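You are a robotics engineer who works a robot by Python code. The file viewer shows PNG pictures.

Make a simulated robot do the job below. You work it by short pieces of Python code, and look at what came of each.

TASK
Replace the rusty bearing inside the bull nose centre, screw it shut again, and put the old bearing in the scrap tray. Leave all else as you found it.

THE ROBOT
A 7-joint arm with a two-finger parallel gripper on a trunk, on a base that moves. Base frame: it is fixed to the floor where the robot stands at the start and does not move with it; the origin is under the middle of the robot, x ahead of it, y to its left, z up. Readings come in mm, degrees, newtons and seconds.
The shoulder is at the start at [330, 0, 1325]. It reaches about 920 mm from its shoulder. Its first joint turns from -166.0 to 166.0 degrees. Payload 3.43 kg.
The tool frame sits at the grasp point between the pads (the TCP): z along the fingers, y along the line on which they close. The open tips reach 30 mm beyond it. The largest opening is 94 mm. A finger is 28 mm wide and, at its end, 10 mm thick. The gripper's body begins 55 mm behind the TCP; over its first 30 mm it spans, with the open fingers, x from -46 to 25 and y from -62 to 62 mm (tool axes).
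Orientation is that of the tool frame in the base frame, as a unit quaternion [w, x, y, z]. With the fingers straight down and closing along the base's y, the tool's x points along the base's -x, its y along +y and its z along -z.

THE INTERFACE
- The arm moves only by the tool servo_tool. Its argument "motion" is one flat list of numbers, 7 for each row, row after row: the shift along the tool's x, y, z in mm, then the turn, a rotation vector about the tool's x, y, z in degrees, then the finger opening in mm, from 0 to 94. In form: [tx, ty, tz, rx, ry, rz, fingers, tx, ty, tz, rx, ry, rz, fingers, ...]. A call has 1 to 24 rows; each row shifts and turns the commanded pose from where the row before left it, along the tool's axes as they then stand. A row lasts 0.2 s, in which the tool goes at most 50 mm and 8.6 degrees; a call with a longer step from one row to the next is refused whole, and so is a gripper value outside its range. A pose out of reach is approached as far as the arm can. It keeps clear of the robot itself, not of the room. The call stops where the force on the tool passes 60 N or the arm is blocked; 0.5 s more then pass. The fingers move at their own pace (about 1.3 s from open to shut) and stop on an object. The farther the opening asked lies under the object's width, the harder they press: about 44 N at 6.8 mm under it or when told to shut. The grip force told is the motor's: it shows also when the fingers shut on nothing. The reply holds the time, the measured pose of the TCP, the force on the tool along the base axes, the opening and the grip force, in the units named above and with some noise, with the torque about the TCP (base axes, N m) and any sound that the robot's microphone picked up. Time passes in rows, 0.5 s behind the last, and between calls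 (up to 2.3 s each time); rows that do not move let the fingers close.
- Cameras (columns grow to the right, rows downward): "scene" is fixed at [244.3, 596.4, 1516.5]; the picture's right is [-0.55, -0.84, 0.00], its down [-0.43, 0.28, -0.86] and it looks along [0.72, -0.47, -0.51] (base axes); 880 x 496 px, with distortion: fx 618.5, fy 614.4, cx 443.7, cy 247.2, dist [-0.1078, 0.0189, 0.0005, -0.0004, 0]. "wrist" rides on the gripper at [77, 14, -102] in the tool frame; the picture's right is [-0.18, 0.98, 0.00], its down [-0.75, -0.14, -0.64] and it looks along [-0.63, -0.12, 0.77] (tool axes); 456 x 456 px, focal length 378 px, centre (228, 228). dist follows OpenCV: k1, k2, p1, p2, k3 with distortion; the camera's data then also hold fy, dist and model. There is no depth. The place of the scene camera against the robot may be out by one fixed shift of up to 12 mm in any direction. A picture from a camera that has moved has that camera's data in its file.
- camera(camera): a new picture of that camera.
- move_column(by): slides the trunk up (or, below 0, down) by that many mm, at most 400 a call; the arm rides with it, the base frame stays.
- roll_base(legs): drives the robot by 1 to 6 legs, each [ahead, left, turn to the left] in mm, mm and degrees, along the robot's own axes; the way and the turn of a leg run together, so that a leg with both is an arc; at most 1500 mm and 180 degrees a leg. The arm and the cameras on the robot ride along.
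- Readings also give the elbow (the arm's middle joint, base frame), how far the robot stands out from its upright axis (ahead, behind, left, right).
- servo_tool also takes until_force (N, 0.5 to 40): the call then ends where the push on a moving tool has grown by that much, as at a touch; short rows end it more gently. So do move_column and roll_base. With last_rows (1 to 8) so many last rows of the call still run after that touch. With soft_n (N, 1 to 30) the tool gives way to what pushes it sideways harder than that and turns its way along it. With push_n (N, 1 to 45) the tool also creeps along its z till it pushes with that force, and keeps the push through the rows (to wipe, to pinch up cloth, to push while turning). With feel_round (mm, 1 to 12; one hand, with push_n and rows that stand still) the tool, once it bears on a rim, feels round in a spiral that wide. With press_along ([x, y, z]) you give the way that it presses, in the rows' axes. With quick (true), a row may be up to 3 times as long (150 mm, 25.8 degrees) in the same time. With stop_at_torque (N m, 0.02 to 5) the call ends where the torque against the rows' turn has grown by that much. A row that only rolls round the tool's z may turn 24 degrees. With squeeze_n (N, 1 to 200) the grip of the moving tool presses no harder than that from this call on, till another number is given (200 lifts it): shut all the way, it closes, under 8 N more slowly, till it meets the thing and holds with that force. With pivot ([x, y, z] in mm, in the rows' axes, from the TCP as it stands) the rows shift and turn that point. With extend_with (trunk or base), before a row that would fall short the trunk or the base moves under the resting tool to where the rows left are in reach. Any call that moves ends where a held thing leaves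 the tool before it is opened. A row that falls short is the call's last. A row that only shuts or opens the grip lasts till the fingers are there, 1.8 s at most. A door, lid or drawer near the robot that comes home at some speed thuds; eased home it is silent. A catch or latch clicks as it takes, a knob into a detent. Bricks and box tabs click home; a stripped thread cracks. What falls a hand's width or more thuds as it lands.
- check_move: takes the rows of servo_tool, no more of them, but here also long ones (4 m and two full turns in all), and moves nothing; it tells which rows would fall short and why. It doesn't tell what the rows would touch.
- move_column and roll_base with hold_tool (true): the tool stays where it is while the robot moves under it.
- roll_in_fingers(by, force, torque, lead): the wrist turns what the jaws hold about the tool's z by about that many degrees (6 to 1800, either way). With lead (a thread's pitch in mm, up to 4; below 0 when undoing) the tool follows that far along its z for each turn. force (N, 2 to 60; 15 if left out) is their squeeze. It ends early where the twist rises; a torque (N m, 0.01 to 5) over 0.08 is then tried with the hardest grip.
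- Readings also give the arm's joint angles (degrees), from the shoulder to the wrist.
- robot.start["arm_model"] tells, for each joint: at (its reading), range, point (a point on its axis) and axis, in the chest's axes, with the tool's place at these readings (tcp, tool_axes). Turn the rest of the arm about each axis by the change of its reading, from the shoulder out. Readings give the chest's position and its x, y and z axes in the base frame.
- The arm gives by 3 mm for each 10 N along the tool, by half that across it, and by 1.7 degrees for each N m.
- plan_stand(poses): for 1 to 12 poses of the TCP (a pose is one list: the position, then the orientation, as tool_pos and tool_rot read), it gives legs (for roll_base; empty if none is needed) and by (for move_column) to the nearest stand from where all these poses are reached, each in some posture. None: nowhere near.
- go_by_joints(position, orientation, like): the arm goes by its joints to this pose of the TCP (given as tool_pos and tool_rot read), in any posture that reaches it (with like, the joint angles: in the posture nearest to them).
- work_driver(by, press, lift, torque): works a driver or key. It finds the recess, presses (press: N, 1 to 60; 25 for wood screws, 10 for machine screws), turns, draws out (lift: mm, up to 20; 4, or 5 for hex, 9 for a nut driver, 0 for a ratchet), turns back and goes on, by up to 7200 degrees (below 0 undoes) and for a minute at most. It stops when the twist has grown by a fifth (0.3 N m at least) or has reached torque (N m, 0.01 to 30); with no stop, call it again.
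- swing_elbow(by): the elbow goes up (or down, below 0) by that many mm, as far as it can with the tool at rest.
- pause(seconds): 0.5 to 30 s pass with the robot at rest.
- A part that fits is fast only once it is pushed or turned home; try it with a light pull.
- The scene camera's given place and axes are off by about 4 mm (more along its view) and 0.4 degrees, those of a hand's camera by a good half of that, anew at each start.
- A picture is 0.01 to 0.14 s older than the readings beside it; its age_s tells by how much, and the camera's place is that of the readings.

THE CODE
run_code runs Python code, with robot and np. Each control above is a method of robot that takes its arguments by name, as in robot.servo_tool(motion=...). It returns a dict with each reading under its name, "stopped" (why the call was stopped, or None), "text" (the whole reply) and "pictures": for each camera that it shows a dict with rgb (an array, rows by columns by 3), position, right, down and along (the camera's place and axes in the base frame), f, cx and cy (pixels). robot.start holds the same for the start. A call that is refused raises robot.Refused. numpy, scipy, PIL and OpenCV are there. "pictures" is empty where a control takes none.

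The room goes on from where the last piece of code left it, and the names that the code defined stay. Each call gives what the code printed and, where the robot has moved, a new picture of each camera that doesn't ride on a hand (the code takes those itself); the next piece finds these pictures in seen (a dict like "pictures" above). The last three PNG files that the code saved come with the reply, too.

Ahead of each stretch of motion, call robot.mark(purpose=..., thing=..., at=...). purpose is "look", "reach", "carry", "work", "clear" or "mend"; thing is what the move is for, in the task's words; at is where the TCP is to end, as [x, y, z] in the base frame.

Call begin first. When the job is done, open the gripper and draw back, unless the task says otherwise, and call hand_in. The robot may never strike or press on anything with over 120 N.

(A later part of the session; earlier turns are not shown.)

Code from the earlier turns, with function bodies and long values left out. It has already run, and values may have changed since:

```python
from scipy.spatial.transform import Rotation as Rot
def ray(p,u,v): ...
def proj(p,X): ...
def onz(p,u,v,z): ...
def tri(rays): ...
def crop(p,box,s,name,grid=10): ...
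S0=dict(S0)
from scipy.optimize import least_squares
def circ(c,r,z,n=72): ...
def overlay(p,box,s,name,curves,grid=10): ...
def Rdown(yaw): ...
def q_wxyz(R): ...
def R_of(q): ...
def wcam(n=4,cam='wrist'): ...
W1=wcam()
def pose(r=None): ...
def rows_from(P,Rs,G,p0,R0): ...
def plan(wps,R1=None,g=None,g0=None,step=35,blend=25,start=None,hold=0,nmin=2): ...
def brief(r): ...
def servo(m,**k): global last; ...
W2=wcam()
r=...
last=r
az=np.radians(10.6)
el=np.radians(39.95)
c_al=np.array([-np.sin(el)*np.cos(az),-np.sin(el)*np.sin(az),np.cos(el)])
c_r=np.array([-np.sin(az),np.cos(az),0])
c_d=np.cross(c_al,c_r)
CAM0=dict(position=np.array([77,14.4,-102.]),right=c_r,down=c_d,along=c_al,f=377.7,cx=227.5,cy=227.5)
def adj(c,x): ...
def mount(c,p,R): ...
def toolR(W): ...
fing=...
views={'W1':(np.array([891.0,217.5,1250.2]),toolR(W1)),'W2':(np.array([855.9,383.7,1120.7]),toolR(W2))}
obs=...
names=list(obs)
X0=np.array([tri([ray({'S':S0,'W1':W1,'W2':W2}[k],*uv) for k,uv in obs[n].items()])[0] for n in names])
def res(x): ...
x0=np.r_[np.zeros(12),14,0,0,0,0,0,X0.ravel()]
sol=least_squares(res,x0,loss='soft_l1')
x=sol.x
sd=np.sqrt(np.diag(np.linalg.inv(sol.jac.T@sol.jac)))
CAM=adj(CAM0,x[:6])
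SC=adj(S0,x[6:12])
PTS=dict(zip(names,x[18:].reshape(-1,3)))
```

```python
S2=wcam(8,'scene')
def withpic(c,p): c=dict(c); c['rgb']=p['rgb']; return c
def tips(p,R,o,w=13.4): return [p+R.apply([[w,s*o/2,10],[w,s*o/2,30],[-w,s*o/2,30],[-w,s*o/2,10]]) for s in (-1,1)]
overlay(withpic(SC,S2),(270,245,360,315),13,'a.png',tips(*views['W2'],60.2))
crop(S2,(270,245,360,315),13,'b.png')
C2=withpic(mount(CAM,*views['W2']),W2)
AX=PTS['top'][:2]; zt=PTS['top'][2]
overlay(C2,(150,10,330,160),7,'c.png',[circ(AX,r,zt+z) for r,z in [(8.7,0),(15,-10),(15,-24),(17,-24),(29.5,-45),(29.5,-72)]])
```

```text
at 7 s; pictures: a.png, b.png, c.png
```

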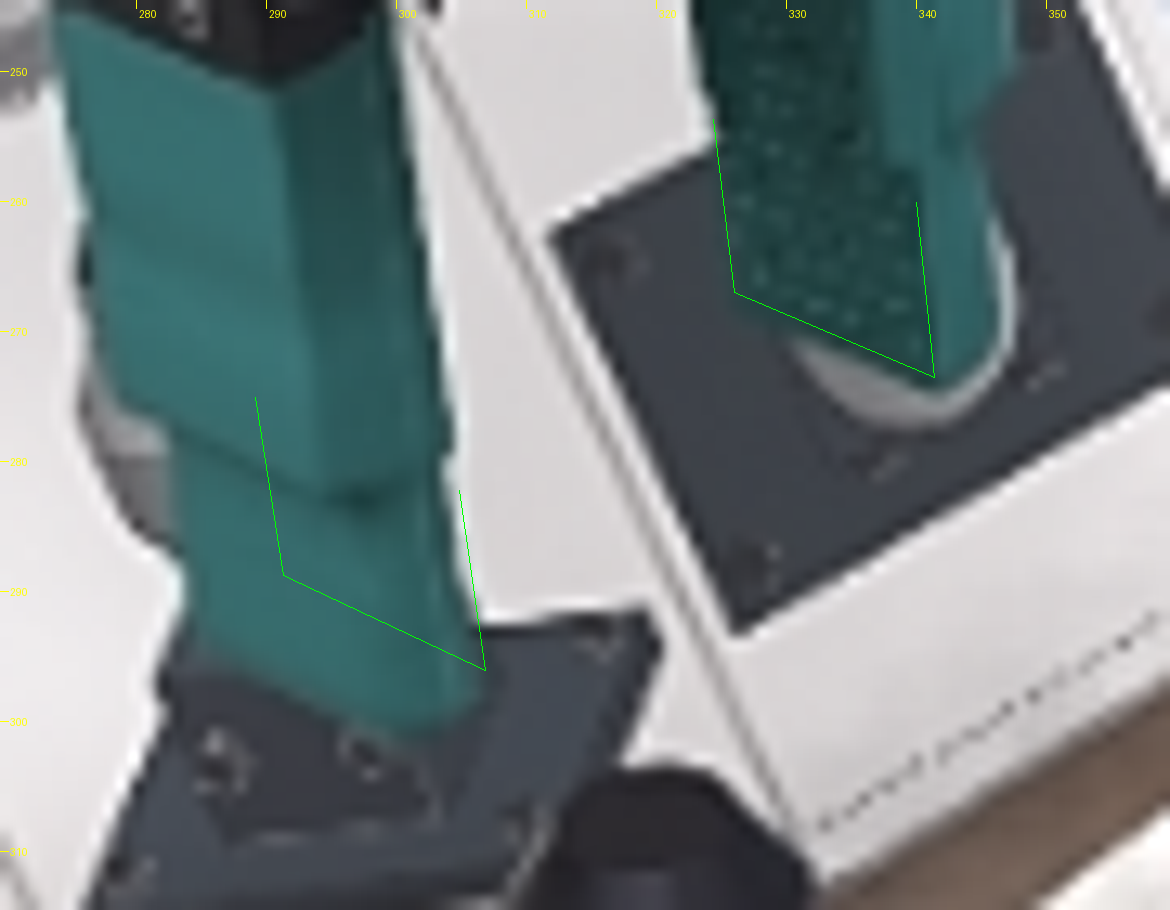

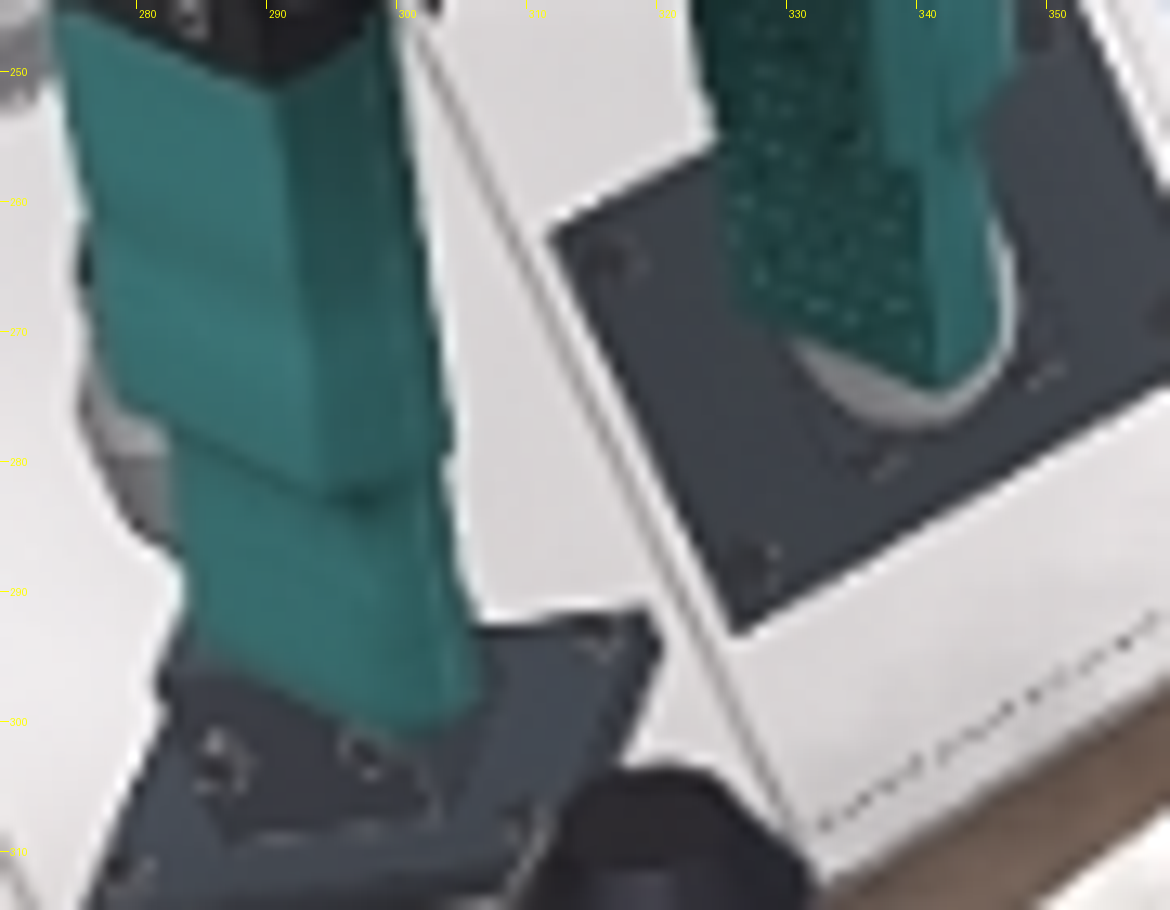

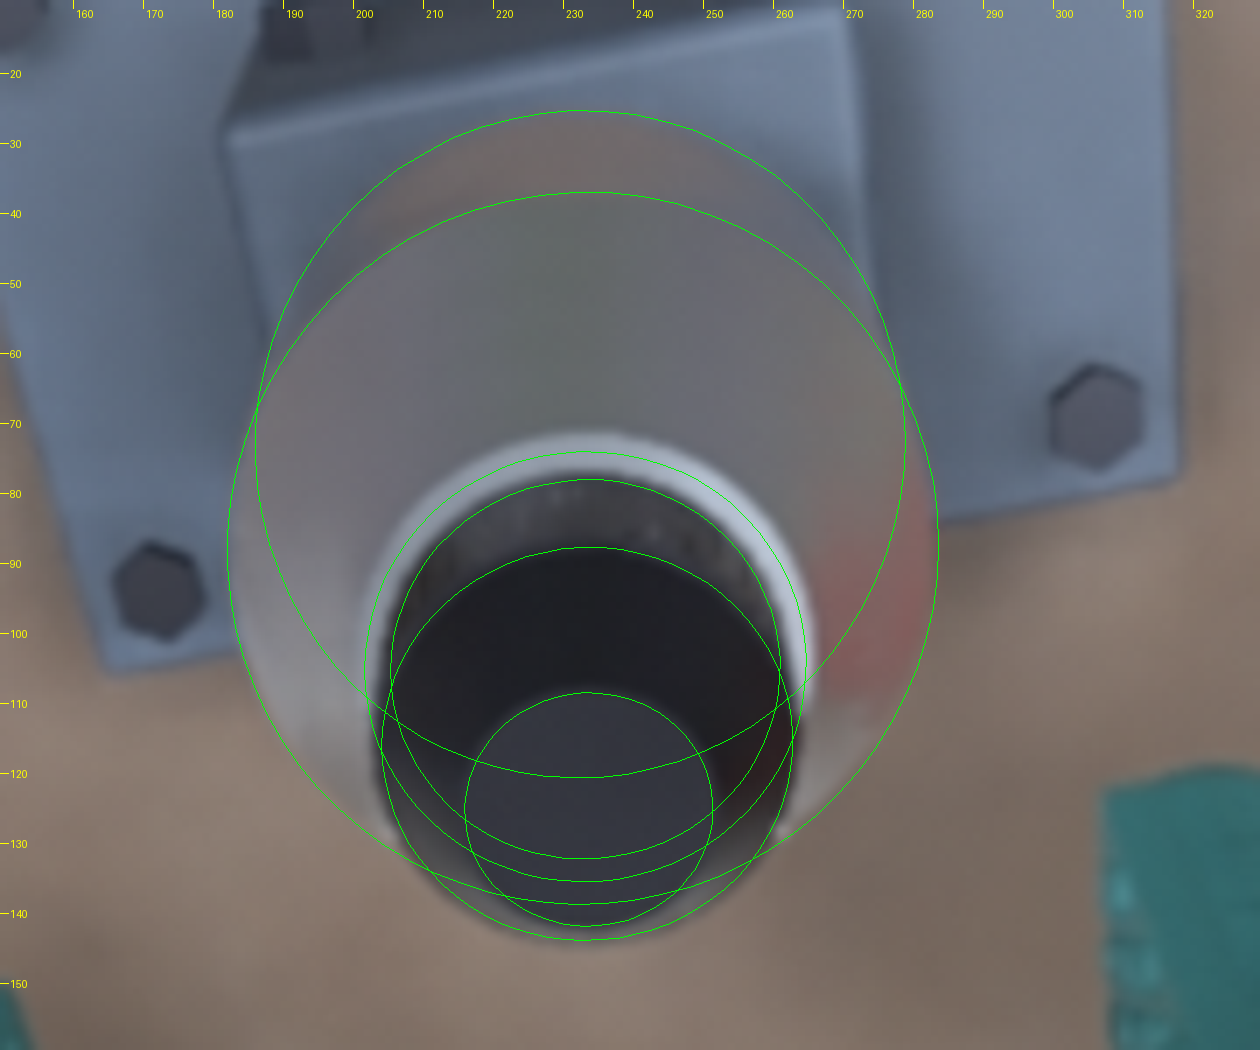

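```python
sf=[((1,-1),(341.7,274.8)),((-1,-1),(325.8,268.3)),((1,1),(306.6,298.0))]
def res2(x):
    S=adj(S0,x[6:12]); w,dz,dy=x[12:15]; p,R=views['W2']
    return np.concatenate([res(x)]+[(proj(S,p+R.apply([sx*w,sy*(30.1+dy),30+dz]))[0]-uv)/.5 for (sx,sy),uv in sf])
sol=least_squares(res2,x,loss='soft_l1'); x=sol.x
sd=np.sqrt(np.diag(np.linalg.inv(sol.jac.T@sol.jac)))
print(x[:18],np.sqrt(np.mean(sol.fun**2)))
for n,X,s in zip(names,x[18:].reshape(-1,3),sd[18:].reshape(-1,3)): print(n,X,s)
CAM=adj(CAM0,x[:6]); SC=adj(S0,x[6:12]); PTS=dict(zip(names,x[18:].reshape(-1,3)))
from scipy.ndimage import map_coordinates, gaussian_filter
def edges(C,c,r,z,a0=0,a1=360,n=40,rng=2.5,ref=21.8):
    a=np.radians(np.linspace(a0,a1,n)+ref)
    P=lambda rr: np.stack([c[0]+rr*np.cos(a),c[1]+rr*np.sin(a),np.full(n,z)],1)
    q=proj(C,P(r)); a+=1e-3; tq=proj(C,P(r))-q
    nn=np.stack([tq[:,1],-tq[:,0]],1); nn/=np.linalg.norm(nn,axis=1)[:,None]
    s=np.arange(-rng-.5,rng+.51,.1); out=[]
    im=gaussian_filter(C['rgb'].astype(float),(.6,.6,0))
    pts=q[:,None,:]+s[None,:,None]*nn[:,None,:]
    V=np.stack([map_coordinates(im[...,k],[pts[...,1],pts[...,0]],order=3,mode='nearest') for k in range(3)],-1)
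    g=np.linalg.norm(V[:,10:]-V[:,:-10],axis=2); i=g.argmax(1)
    ok=(i>0)&(i<g.shape[1]-1)&(q.min(1)>2)
    return pts[np.arange(n),i+5][ok]
def radres(C,E,c,r,z):
    if 'dist' in C: P=np.array([onz(C,u,v,z) for u,v in E])
    else:
        d=C['along']+np.outer((E[:,0]-C['cx'])/C['f'],C['right'])+np.outer((E[:,1]-C['cy'])/C['f'],C['down'])
        P=C['position']+d*((z-C['position'][2])/d[:,2])[:,None]
    return np.linalg.norm(P[:,:2]-c[:2],axis=1)-r
def fitc(C,c,r,z,arcs=[(0,360)],rng=2.5,it=2,fixr=False):
    for _ in range(it):
        E=np.vstack([edges(C,c,r,z,a,b,max(8,int(abs(b-a)/5)),rng) for a,b in arcs])
        r0=r
        s=least_squares(lambda y: np.r_[radres(C,E,y[:2],y[2],z),(y[2]-r0)*(1000 if fixr else 0)],[c[0],c[1],r],loss='soft_l1',f_scale=.15)
        c,r=s.x[:2],s.x[2]
    return c,r,float(np.median(np.abs(s.fun))),len(E)
C2=withpic(mount(CAM,*views['W2']),W2); SS=withpic(SC,S0)
AX=PTS['top'][:2]; zt=PTS['top'][2]
print(fitc(C2,AX,9,zt)); print(fitc(C2,AX,15.3,zt-10.5,[(-100,80)])); print(fitc(C2,AX,15.3,zt-25,[(90,250)],1.8)); print(fitc(C2,AX,17.5,zt-26,[(80,260)],1.8));print(fitc(C2,AX,29,zt-45,[(40,100),(-120,-60),(150,190)]));print(fitc(C2,AX,29,zt-72,[(110,230)]))
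overlay(SS,(280,295,360,395),12,'a.png',[circ(AX,r,zt+z) for r,z in [(9,0),(15.3,-10.5),(15.3,-25),(17.5,-26),(29,-45),(29,-72)]])
```

```text
[ 1.54 -1.94 -1.83 -0.02  0.05 -0.01  0.7   4.8  -0.16  0.05  0.02 -0.35
 13.5   0.27  0.31 -0.78  0.53  0.12] 0.6457049878673422
red [1005.98  245.48  897.22] [1.87 1.28 2.44]
blue [1018.01  182.01  899.36] [1.96 1.56 2.47]
sp1 [1020.94  288.71  887.22] [1.99 1.18 2.55]
sp2 [946.73 259.75 887.25] [1.55 1.17 2.37]
sp3 [997.39 130.54 887.23] [2.2  1.77 3.17]
sp4 [1071.76  159.3   887.47] [2.78 1.77 3.42]
bolt3 [846.52 316.88 892.62] [1.1  0.91 2.54]
bolt1 [866.99 451.76 892.16] [1.2  0.91 2.55]
bolt4 [908.62 342.01 895.24] [1.49 0.87 3.11]
pl4 [922.24 335.78 890.6 ] [1.56 0.91 3.09]
pl1 [873.07 465.43 885.9 ] [1.24 0.97 2.62]
blk2 [823.44 404.32 937.3 ] [0.86 0.62 2.11]
blk3 [844.96 346.69 936.77] [0.95 0.68 2.2 ]
top [ 856.38  384.54 1051.29] [0.91 0.35 1.9 ]
(array([856.36, 384.52]), np.float64(9.01933092199879), 0.04952236994886583, 67)
(array([855.01, 384.12]), np.float64(15.858228957624364), 0.35423734328630907, 34)
(array([856.88, 384.57]), np.float64(15.628478103494011), 0.044776766825410874, 32)
(array([856.45, 384.58]), np.float64(17.59633322398822), 0.012035115162131405, 34)
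(array([856.23, 384.39]), np.float64(28.99365630317937), 0.06268971736998807, 31)
(array([857.01, 384.9 ]), np.float64(29.754748613567724), 0.1307896097976311, 22)
at 7 s; pictures: a.png
```

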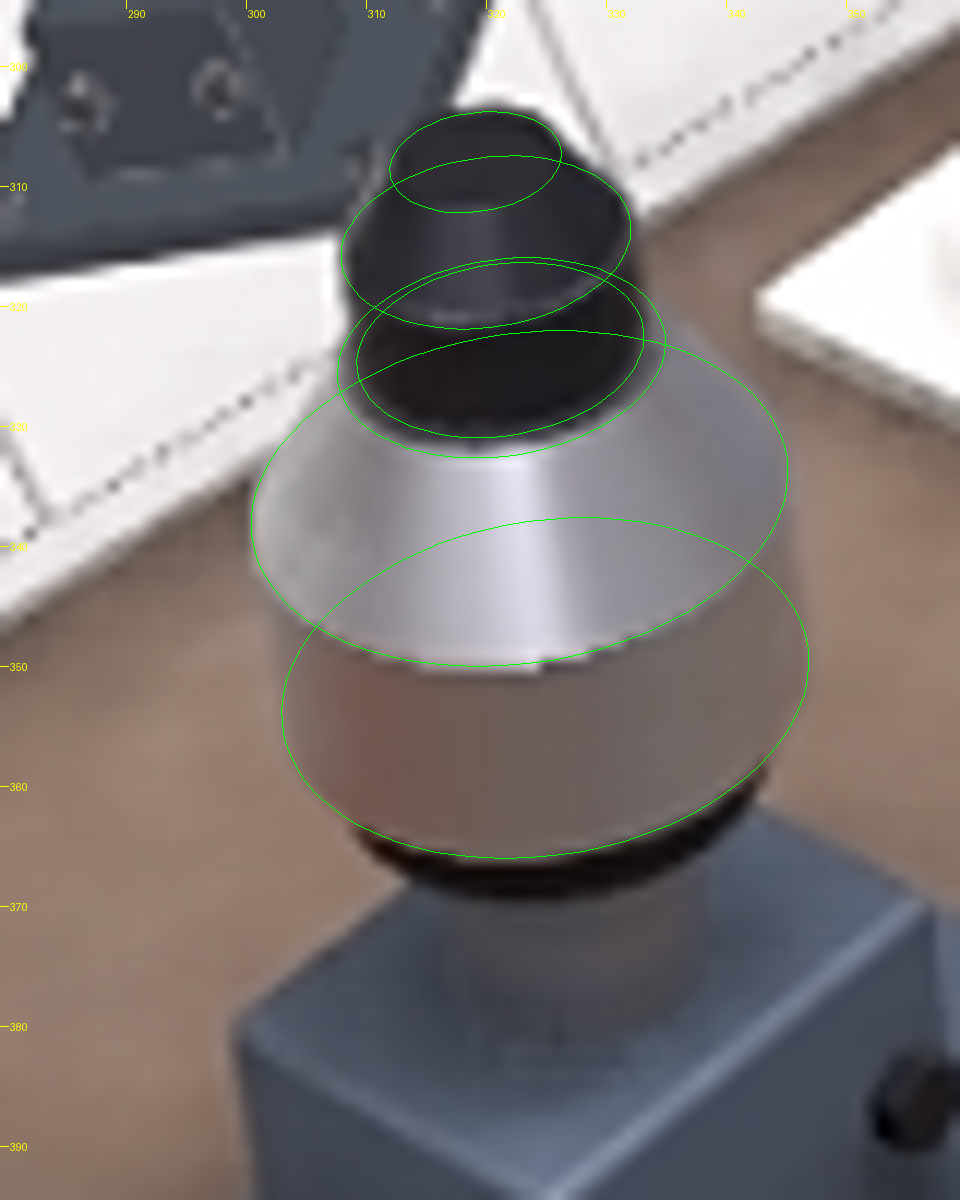

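```python
AX=np.array([856.4,384.5])
robot.mark(purpose='reach',thing='cap nut of the bull nose centre',at=[856.4,384.5,1059.5])
servo(plan([[AX[0],AX[1],1059.5]],Rdown(-28),44,hold=1))
W3=wcam(); S3=wcam(6,'scene')
def cam_now(W,p=None): return withpic(mount(CAM,pose()[0] if p is None else np.array(p,float),toolR(W)),W)
def camtcp(W): return W['position']-toolR(W).apply(CAM0['position'])
C3=cam_now(W3); print(camtcp(W2),camtcp(W3))
stack=[(9,0),(15.3,-10),(15.3,-25),(17.5,-26),(29,-45),(29,-72)]
overlay(C3,(130,60,340,260),6,'a.png',[circ(AX,r,zt+z) for r,z in stack])
overlay(withpic(SC,S3),(270,270,370,380),11,'b.png',tips(*pose(),44))
```

```text
t 9.0 pos [ 857.2  383.5 1058.4] yaw -28.1 tilt [-0.03 -0.11] F [0.3, 0.0, 0.0] M [-0.04, 0.02, -0.02] open 43.9 grip 0.1 stop None
   J [52.8, 84.1, -94.7, 108.7, -97.1, 87.7, -73.9] ["joints allow a turn about the tool's z of: [250.0, -90.0]"]
[ 856.52  385.06 1121.39] [ 855.56  385.69 1059.65]
at 9 s; pictures: scene, a.png, b.png
```

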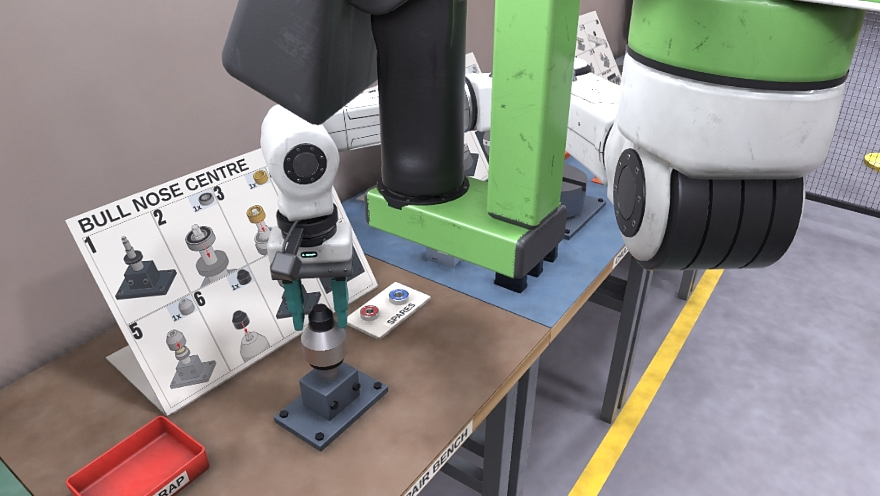

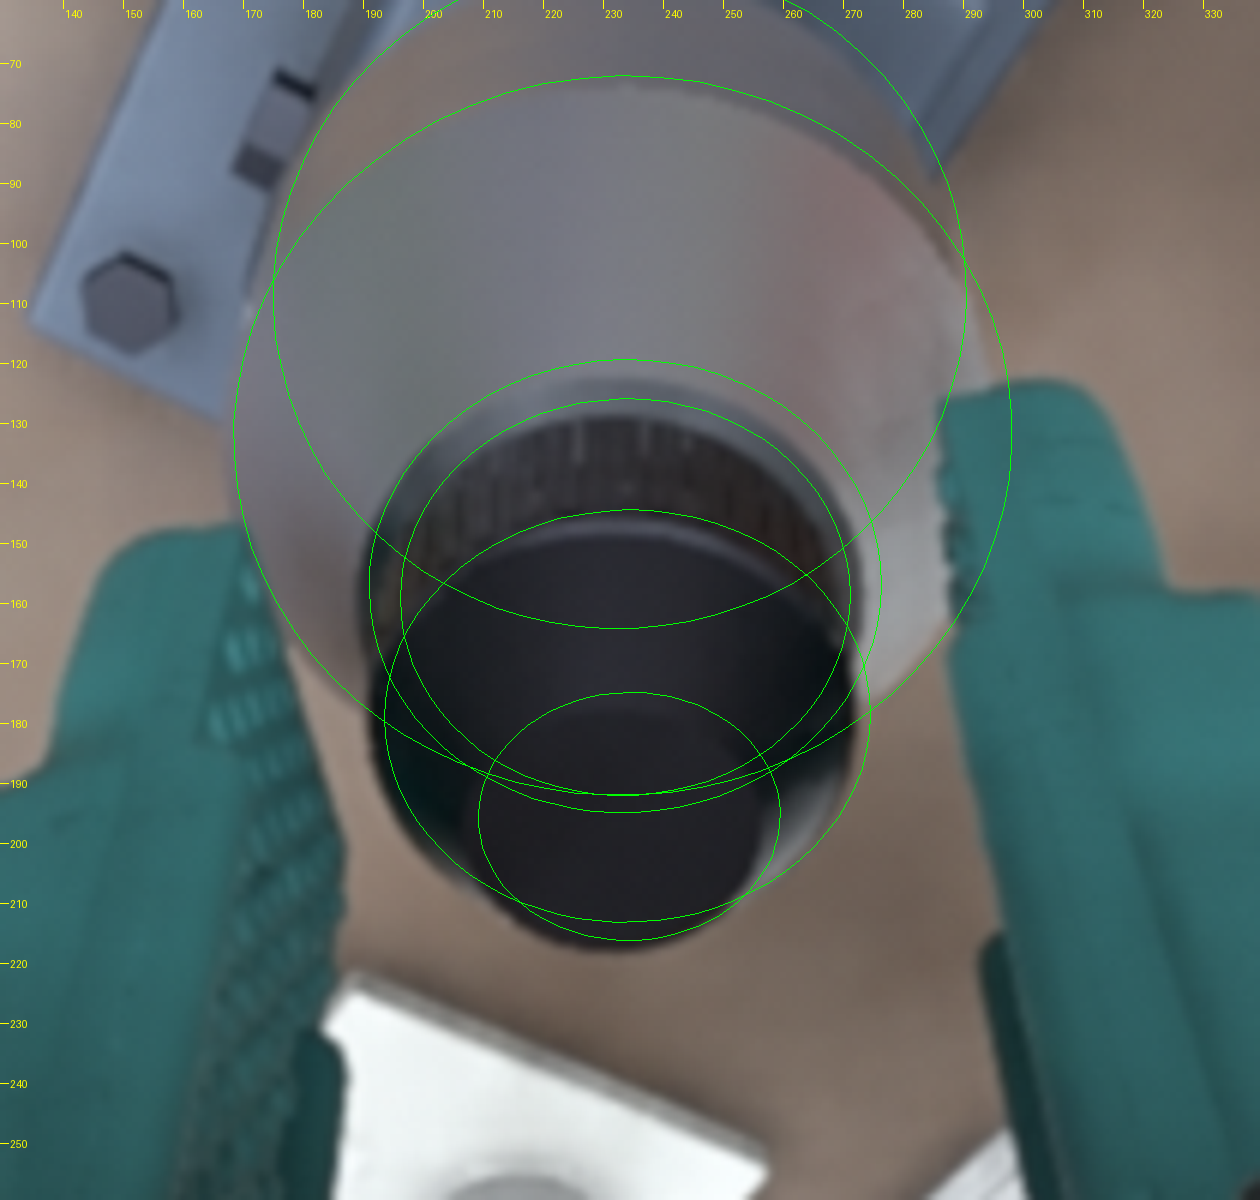

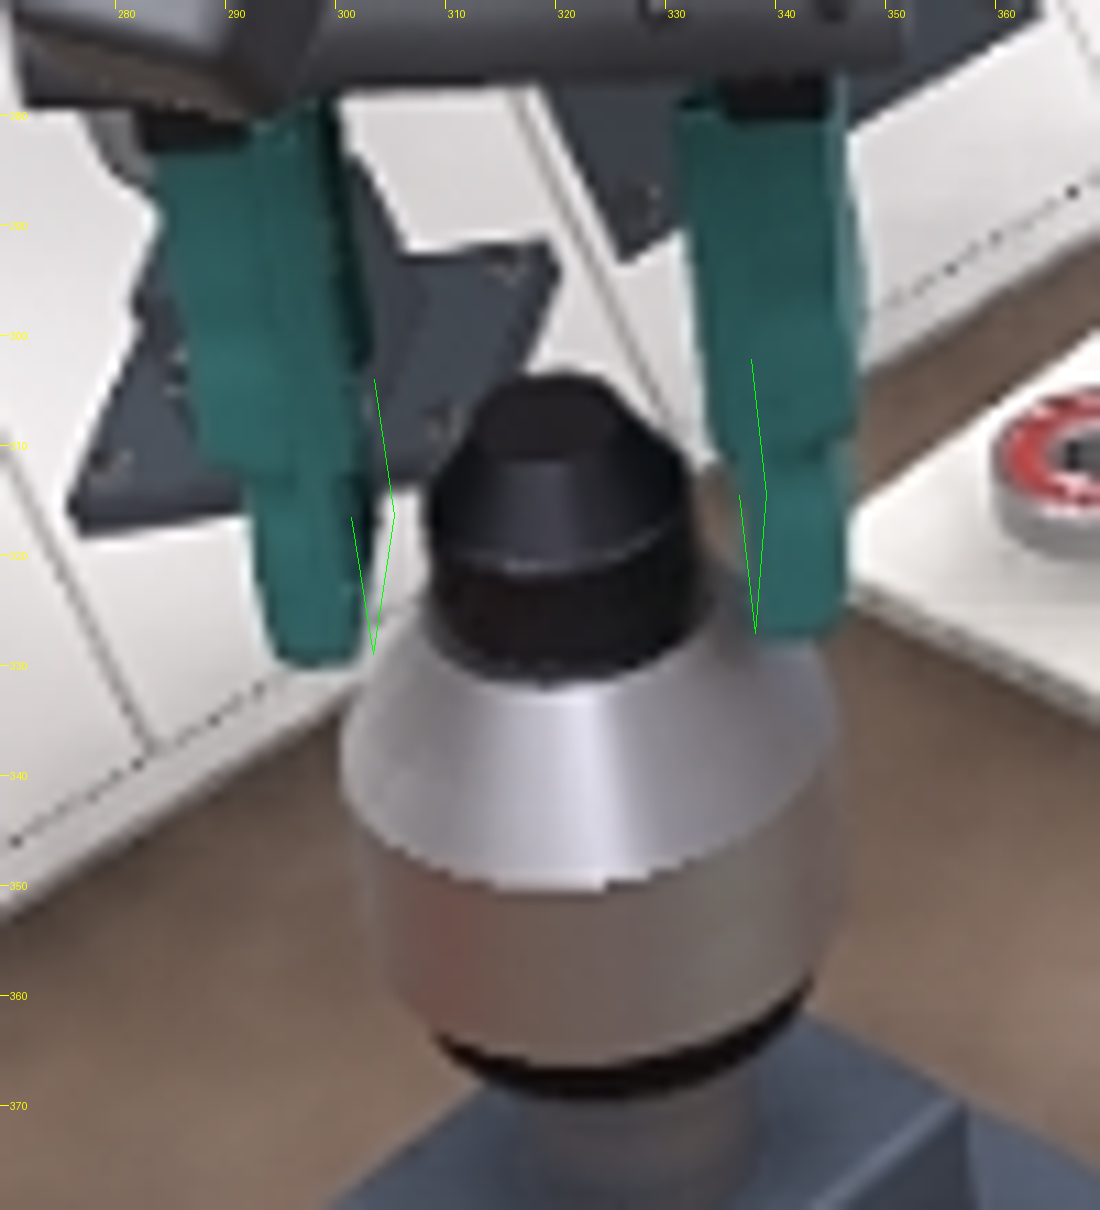

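```python
def locate(W,circles,p0,rng=4,it=3,zw=0.05):
    # circles: (c,r,z,arcs relative to the tool's heading); gives TCP place that fits
    R=toolR(W); y=R.apply([0,1,0]); yaw=np.degrees(np.arctan2(-y[0],y[1])); p=np.array(p0,float)
    for k in range(it):
        C=withpic(mount(CAM,p,R),W)
        Es=[np.vstack([edges(C,c,r,z,a,b,max(8,int(abs(b-a)/4)),rng if k==0 else 2,ref=yaw-10.6) for a,b in arcs]) for c,r,z,arcs in circles]
        f=lambda y: np.concatenate([radres(mount(CAM,y,R),E,c,r,z) for E,(c,r,z,_) in zip(Es,circles)]+[[(y[2]-p0[2])*zw]])
        s=least_squares(f,p,loss='soft_l1',f_scale=.1); p=s.x
    return p,[round(float(np.median(radres(mount(CAM,p,R),E,c,r,z))),2) for E,(c,r,z,_) in zip(Es,circles)],float(np.median(np.abs(s.fun)))
cs=[(AX,9.02,zt,[(-50,50)]),(AX,17.57,zt-26,[(95,265)]),(AX,29,zt-45,[(110,150),(210,270)]),(AX,15.4,zt-10.5,[(60,95),(-95,-60)])]
print(locate(W2,cs,views['W2'][0]))
L3=locate(W3,cs,[856.4,384.5,1059.5]); print(L3)
C3=cam_now(W3,L3[0])
overlay(C3,(0,0,456,310),3,'a.png',[circ(AX,r,zt+z) for r,z in stack]+[[PTS[n]] for n in PTS],50)
```

```text
(array([ 856.  ,  383.72, 1120.54]), [-0.05, -0.1, 0.13, 0.08], 0.10139914541227846)
(array([ 856.72,  385.12, 1058.93]), [-0.05, -0.12, 0.34, 0.08], 0.09135295009531941)
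at 9 s; pictures: a.png
```

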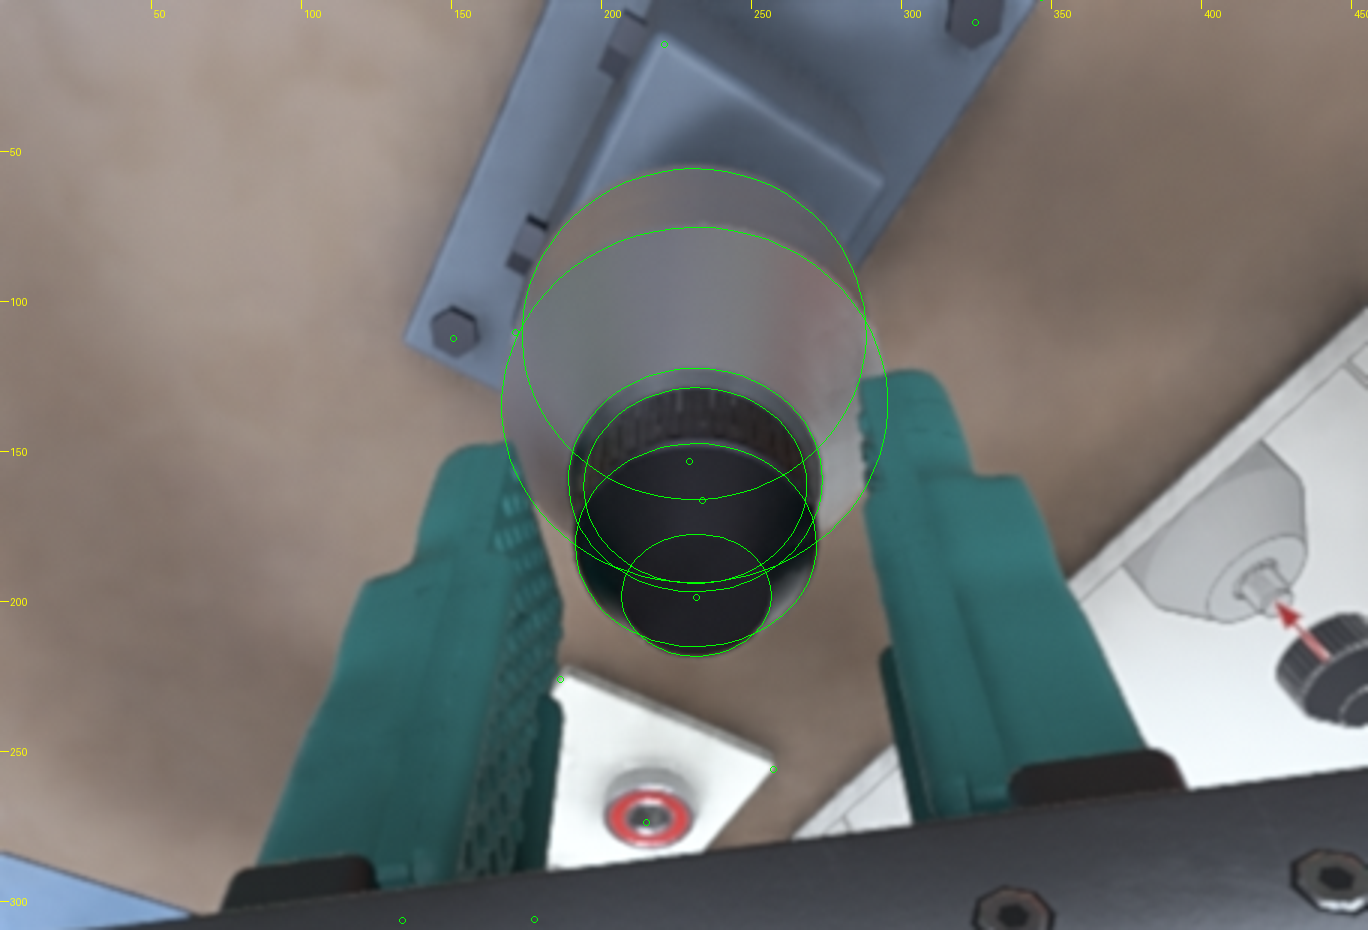

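```python
def rel(d,g,n=1,dyaw=0):
    R=pose()[1]; out=[]
    for i in range(n):
        out+=list(R.inv().apply(np.array(d,float)/n))+[0,0,-dyaw/n,g]; R=R*Rot.from_euler('z',-dyaw/n,degrees=True)
    return [float(v) for v in out]
robot.mark(purpose='work',thing='cap nut of the bull nose centre',at=[856.4,384.5,1061.])
servo(rel([-0.25,-0.5,0],0),squeeze_n=30)
W4=wcam(); print(locate(W4,cs[:3],[856.4,384.5,1059]))
last=robot.roll_in_fingers(by=-360,force=30,torque=1.5,lead=-1.5); brief(last)
W5=wcam(); S5=wcam(6,'scene')
L5=locate(W5,cs[1:3],pose()[0]); print(L5,camtcp(W5))
overlay(cam_now(W5,L5[0]),(130,50,340,250),6,'a.png',[circ(AX,r,zt+z) for r,z in stack])
crop(S5,(270,270,370,380),11,'b.png')
```

```text
t 10.1 pos [ 857.2  384.3 1059.6] yaw -28.0 tilt [-0.03 -0.11] F [-1.2, 0.2, 1.8] M [-0.02, 0.02, -0.01] open 29.4 grip 28.3 stop None
   J [52.9, 84.1, -94.6, 108.9, -97.0, 87.7, -73.9] ["joints allow a turn about the tool's z of: [250.0, -90.0]"]
(array([ 856.07,  384.84, 1059.82]), [-0.05, -0.12, 0.28], 0.11519228904253076)
t 27.9 pos [ 856.3  385.4 1063.9] yaw -27.8 tilt [ 0.14 -0.39] F [-0.2, 1.1, 0.2] M [0.0, 0.0, -0.02] open 46.7 grip 0.1 stop None
   J [51.6, 92.0, -100.5, 109.0, -91.8, 79.7, -73.2] ['mean force: [-0.68, -0.45, -2.75]', 'fingers rolled: -360.0', 'strokes: 3']
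(array([ 856.09,  385.13, 1062.1 ]), [-0.08, 0.16], 0.11622269831582699) [ 856.1   385.69 1063.2 ]
at 28 s; pictures: scene, a.png, b.png
```

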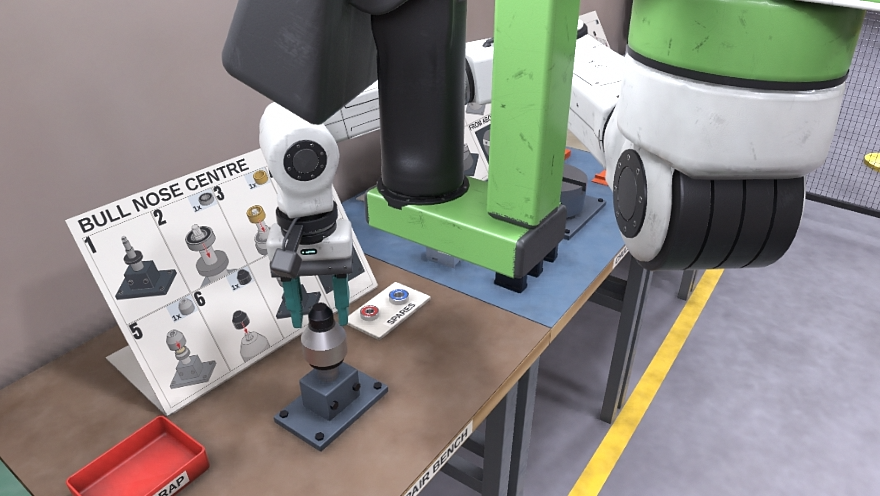

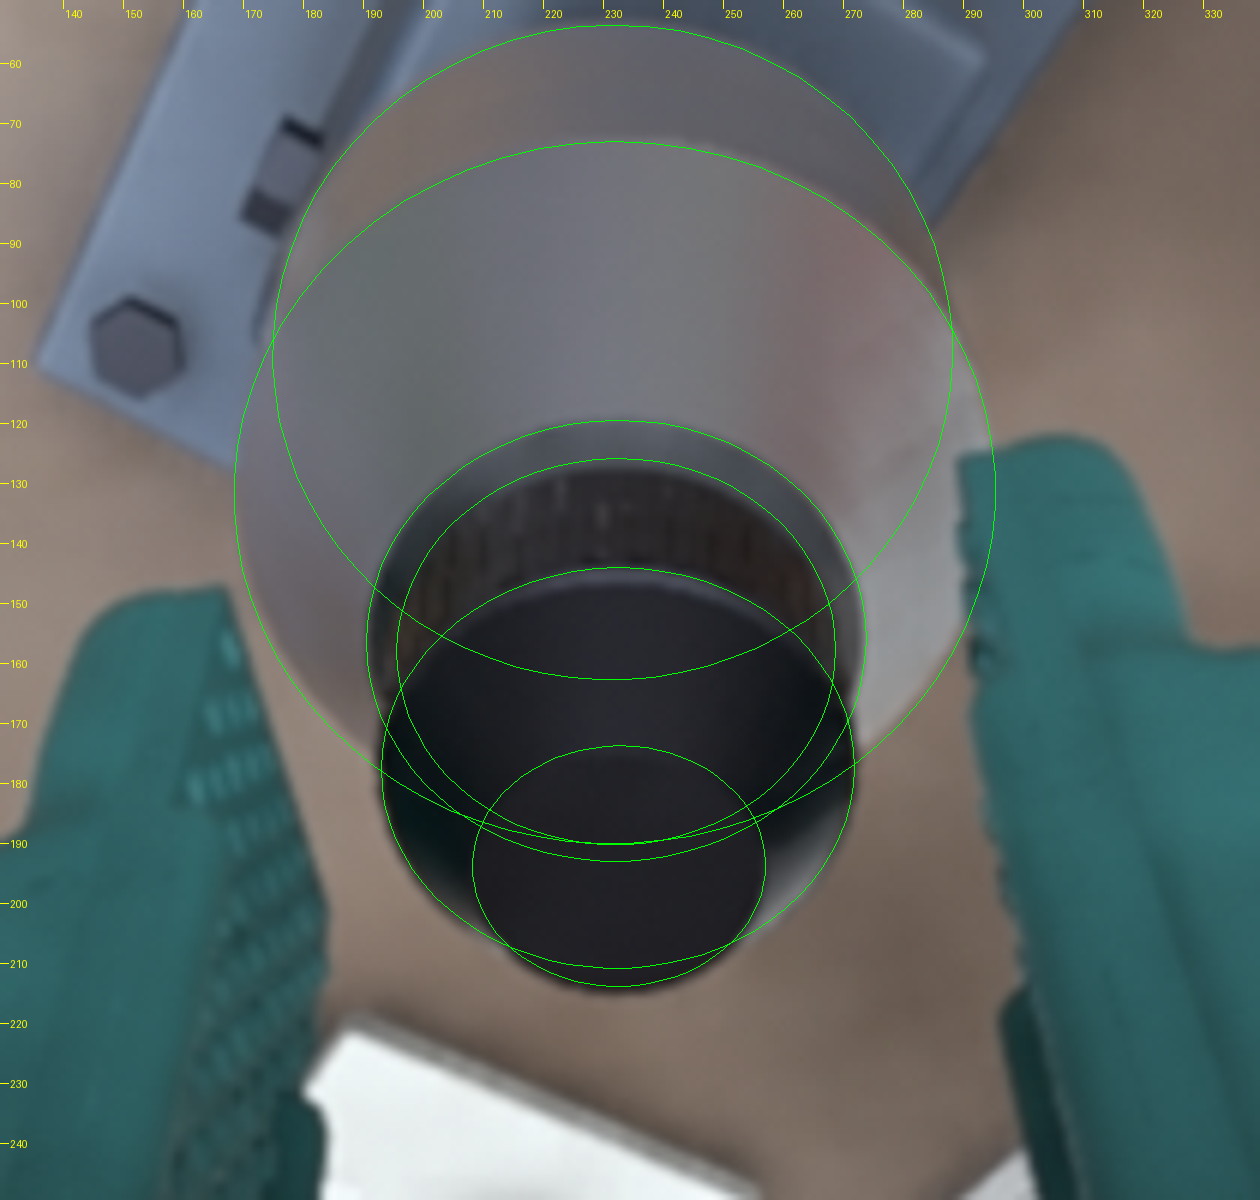

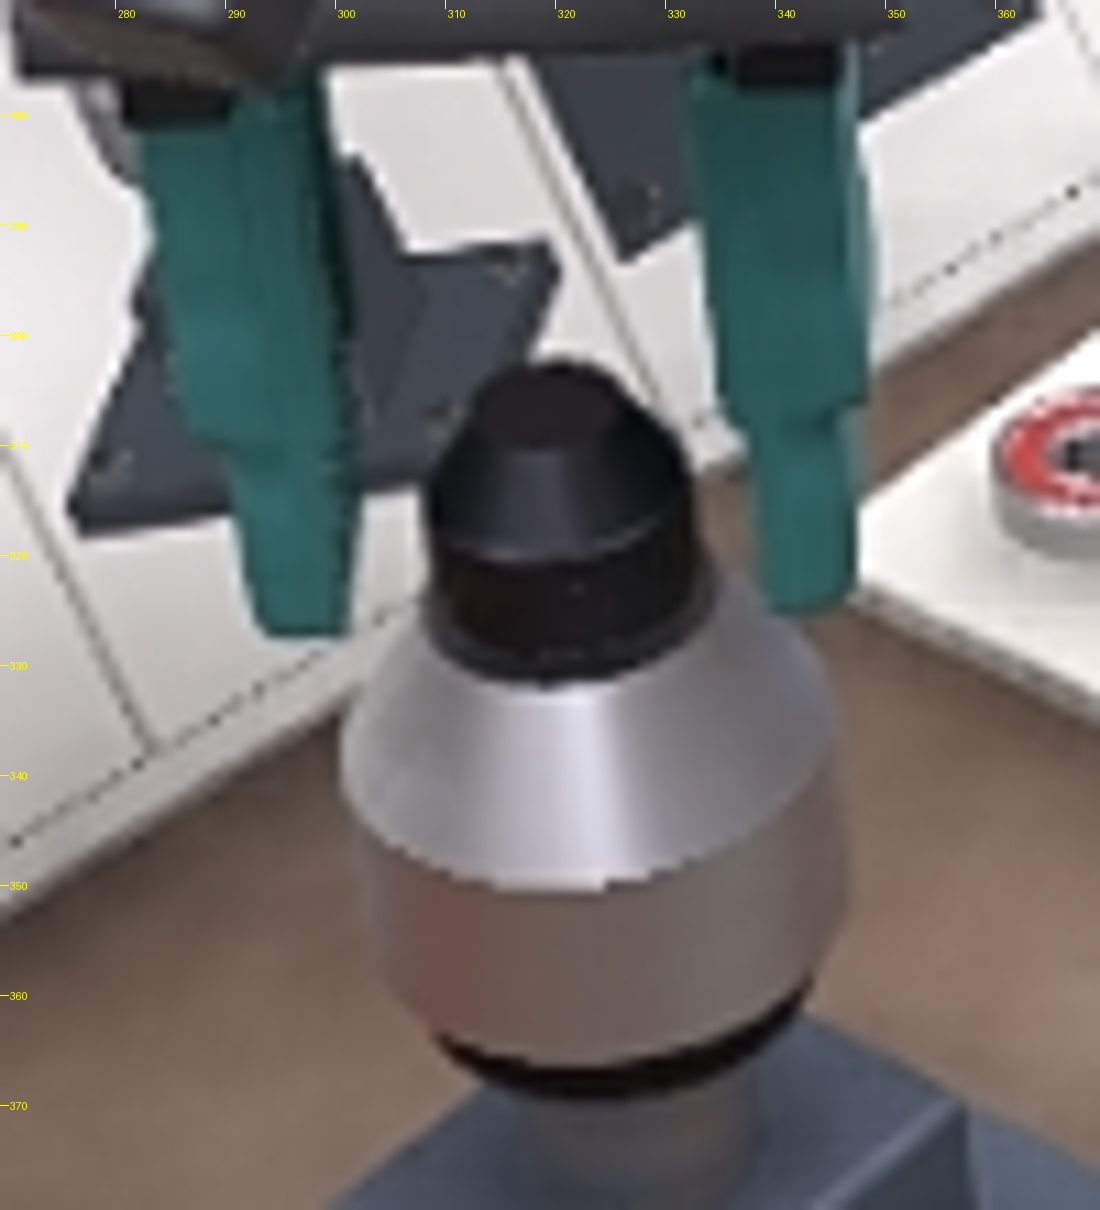

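```python
def shift(A,B,box):
    a=gaussian_filter(A['rgb'].astype(float),(.5,.5,0)); b=gaussian_filter(B['rgb'].astype(float),(.5,.5,0))
    v,u=np.mgrid[box[1]:box[3],box[0]:box[2]]
    def f(y): return np.concatenate([(map_coordinates(b[...,k],[v+y[1],u+y[0]],order=3)*y[2]+y[3]-a[v,u,k]).ravel() for k in range(3)])
    return least_squares(f,[0.1,-.5,1,0],loss='soft_l1',f_scale=5,diff_step=None).x
print(shift(S3,S5,(314,308,326,324)),shift(S3,S5,(319,300,326,307)),proj(SC,[[*AX,1050],[*AX,1040]]))
robot.mark(purpose='work',thing='cap nut of the bull nose centre',at=[856.4,384.5,1070.])
servo(rel([0.1,-0.4,-2.5],0),squeeze_n=30)
last=robot.roll_in_fingers(by=-1800,force=25,torque=1.0,lead=-1.5); brief(last)
W6=wcam(); S6=wcam(6,'scene')
print(camtcp(W6))
crop(W6,(130,40,340,240),6,'a.png')
crop(S6,(270,270,370,380),11,'b.png')
```

```text
[-0.37 -1.15  1.    0.6 ] [ 0.07 -1.09  0.99  1.45] [[319.28 308.78]
 [320.11 315.07]]
t 29.0 pos [ 856.6  384.2 1061.5] yaw -27.8 tilt [ 0.14 -0.39] F [1.5, -1.2, -0.2] M [0.03, 0.01, 0.04] open 29.5 grip 29.7 stop None
   J [51.6, 91.8, -100.8, 109.0, -92.1, 79.5, -73.2] ["joints allow a turn about the tool's z of: [240.0, -90.0]"]
t 76.1 pos [ 856.1  384.7 1070.8] yaw 42.8 tilt [ 0.19 -0.17] F [-0.2, 0.1, -1.3] M [-0.02, 0.0, 0.0] open 29.4 grip 21.9 stop it has come off its thread and is still held
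   J [50.5, 98.6, -104.9, 109.5, -87.0, 73.3, -143.6] ['fingers rolled: -1150.0', 'strokes: 7', 'stopped: it has come off its thread and is still held']
[ 855.14  385.95 1072.4 ]
at 76 s; pictures: scene, a.png, b.png
```

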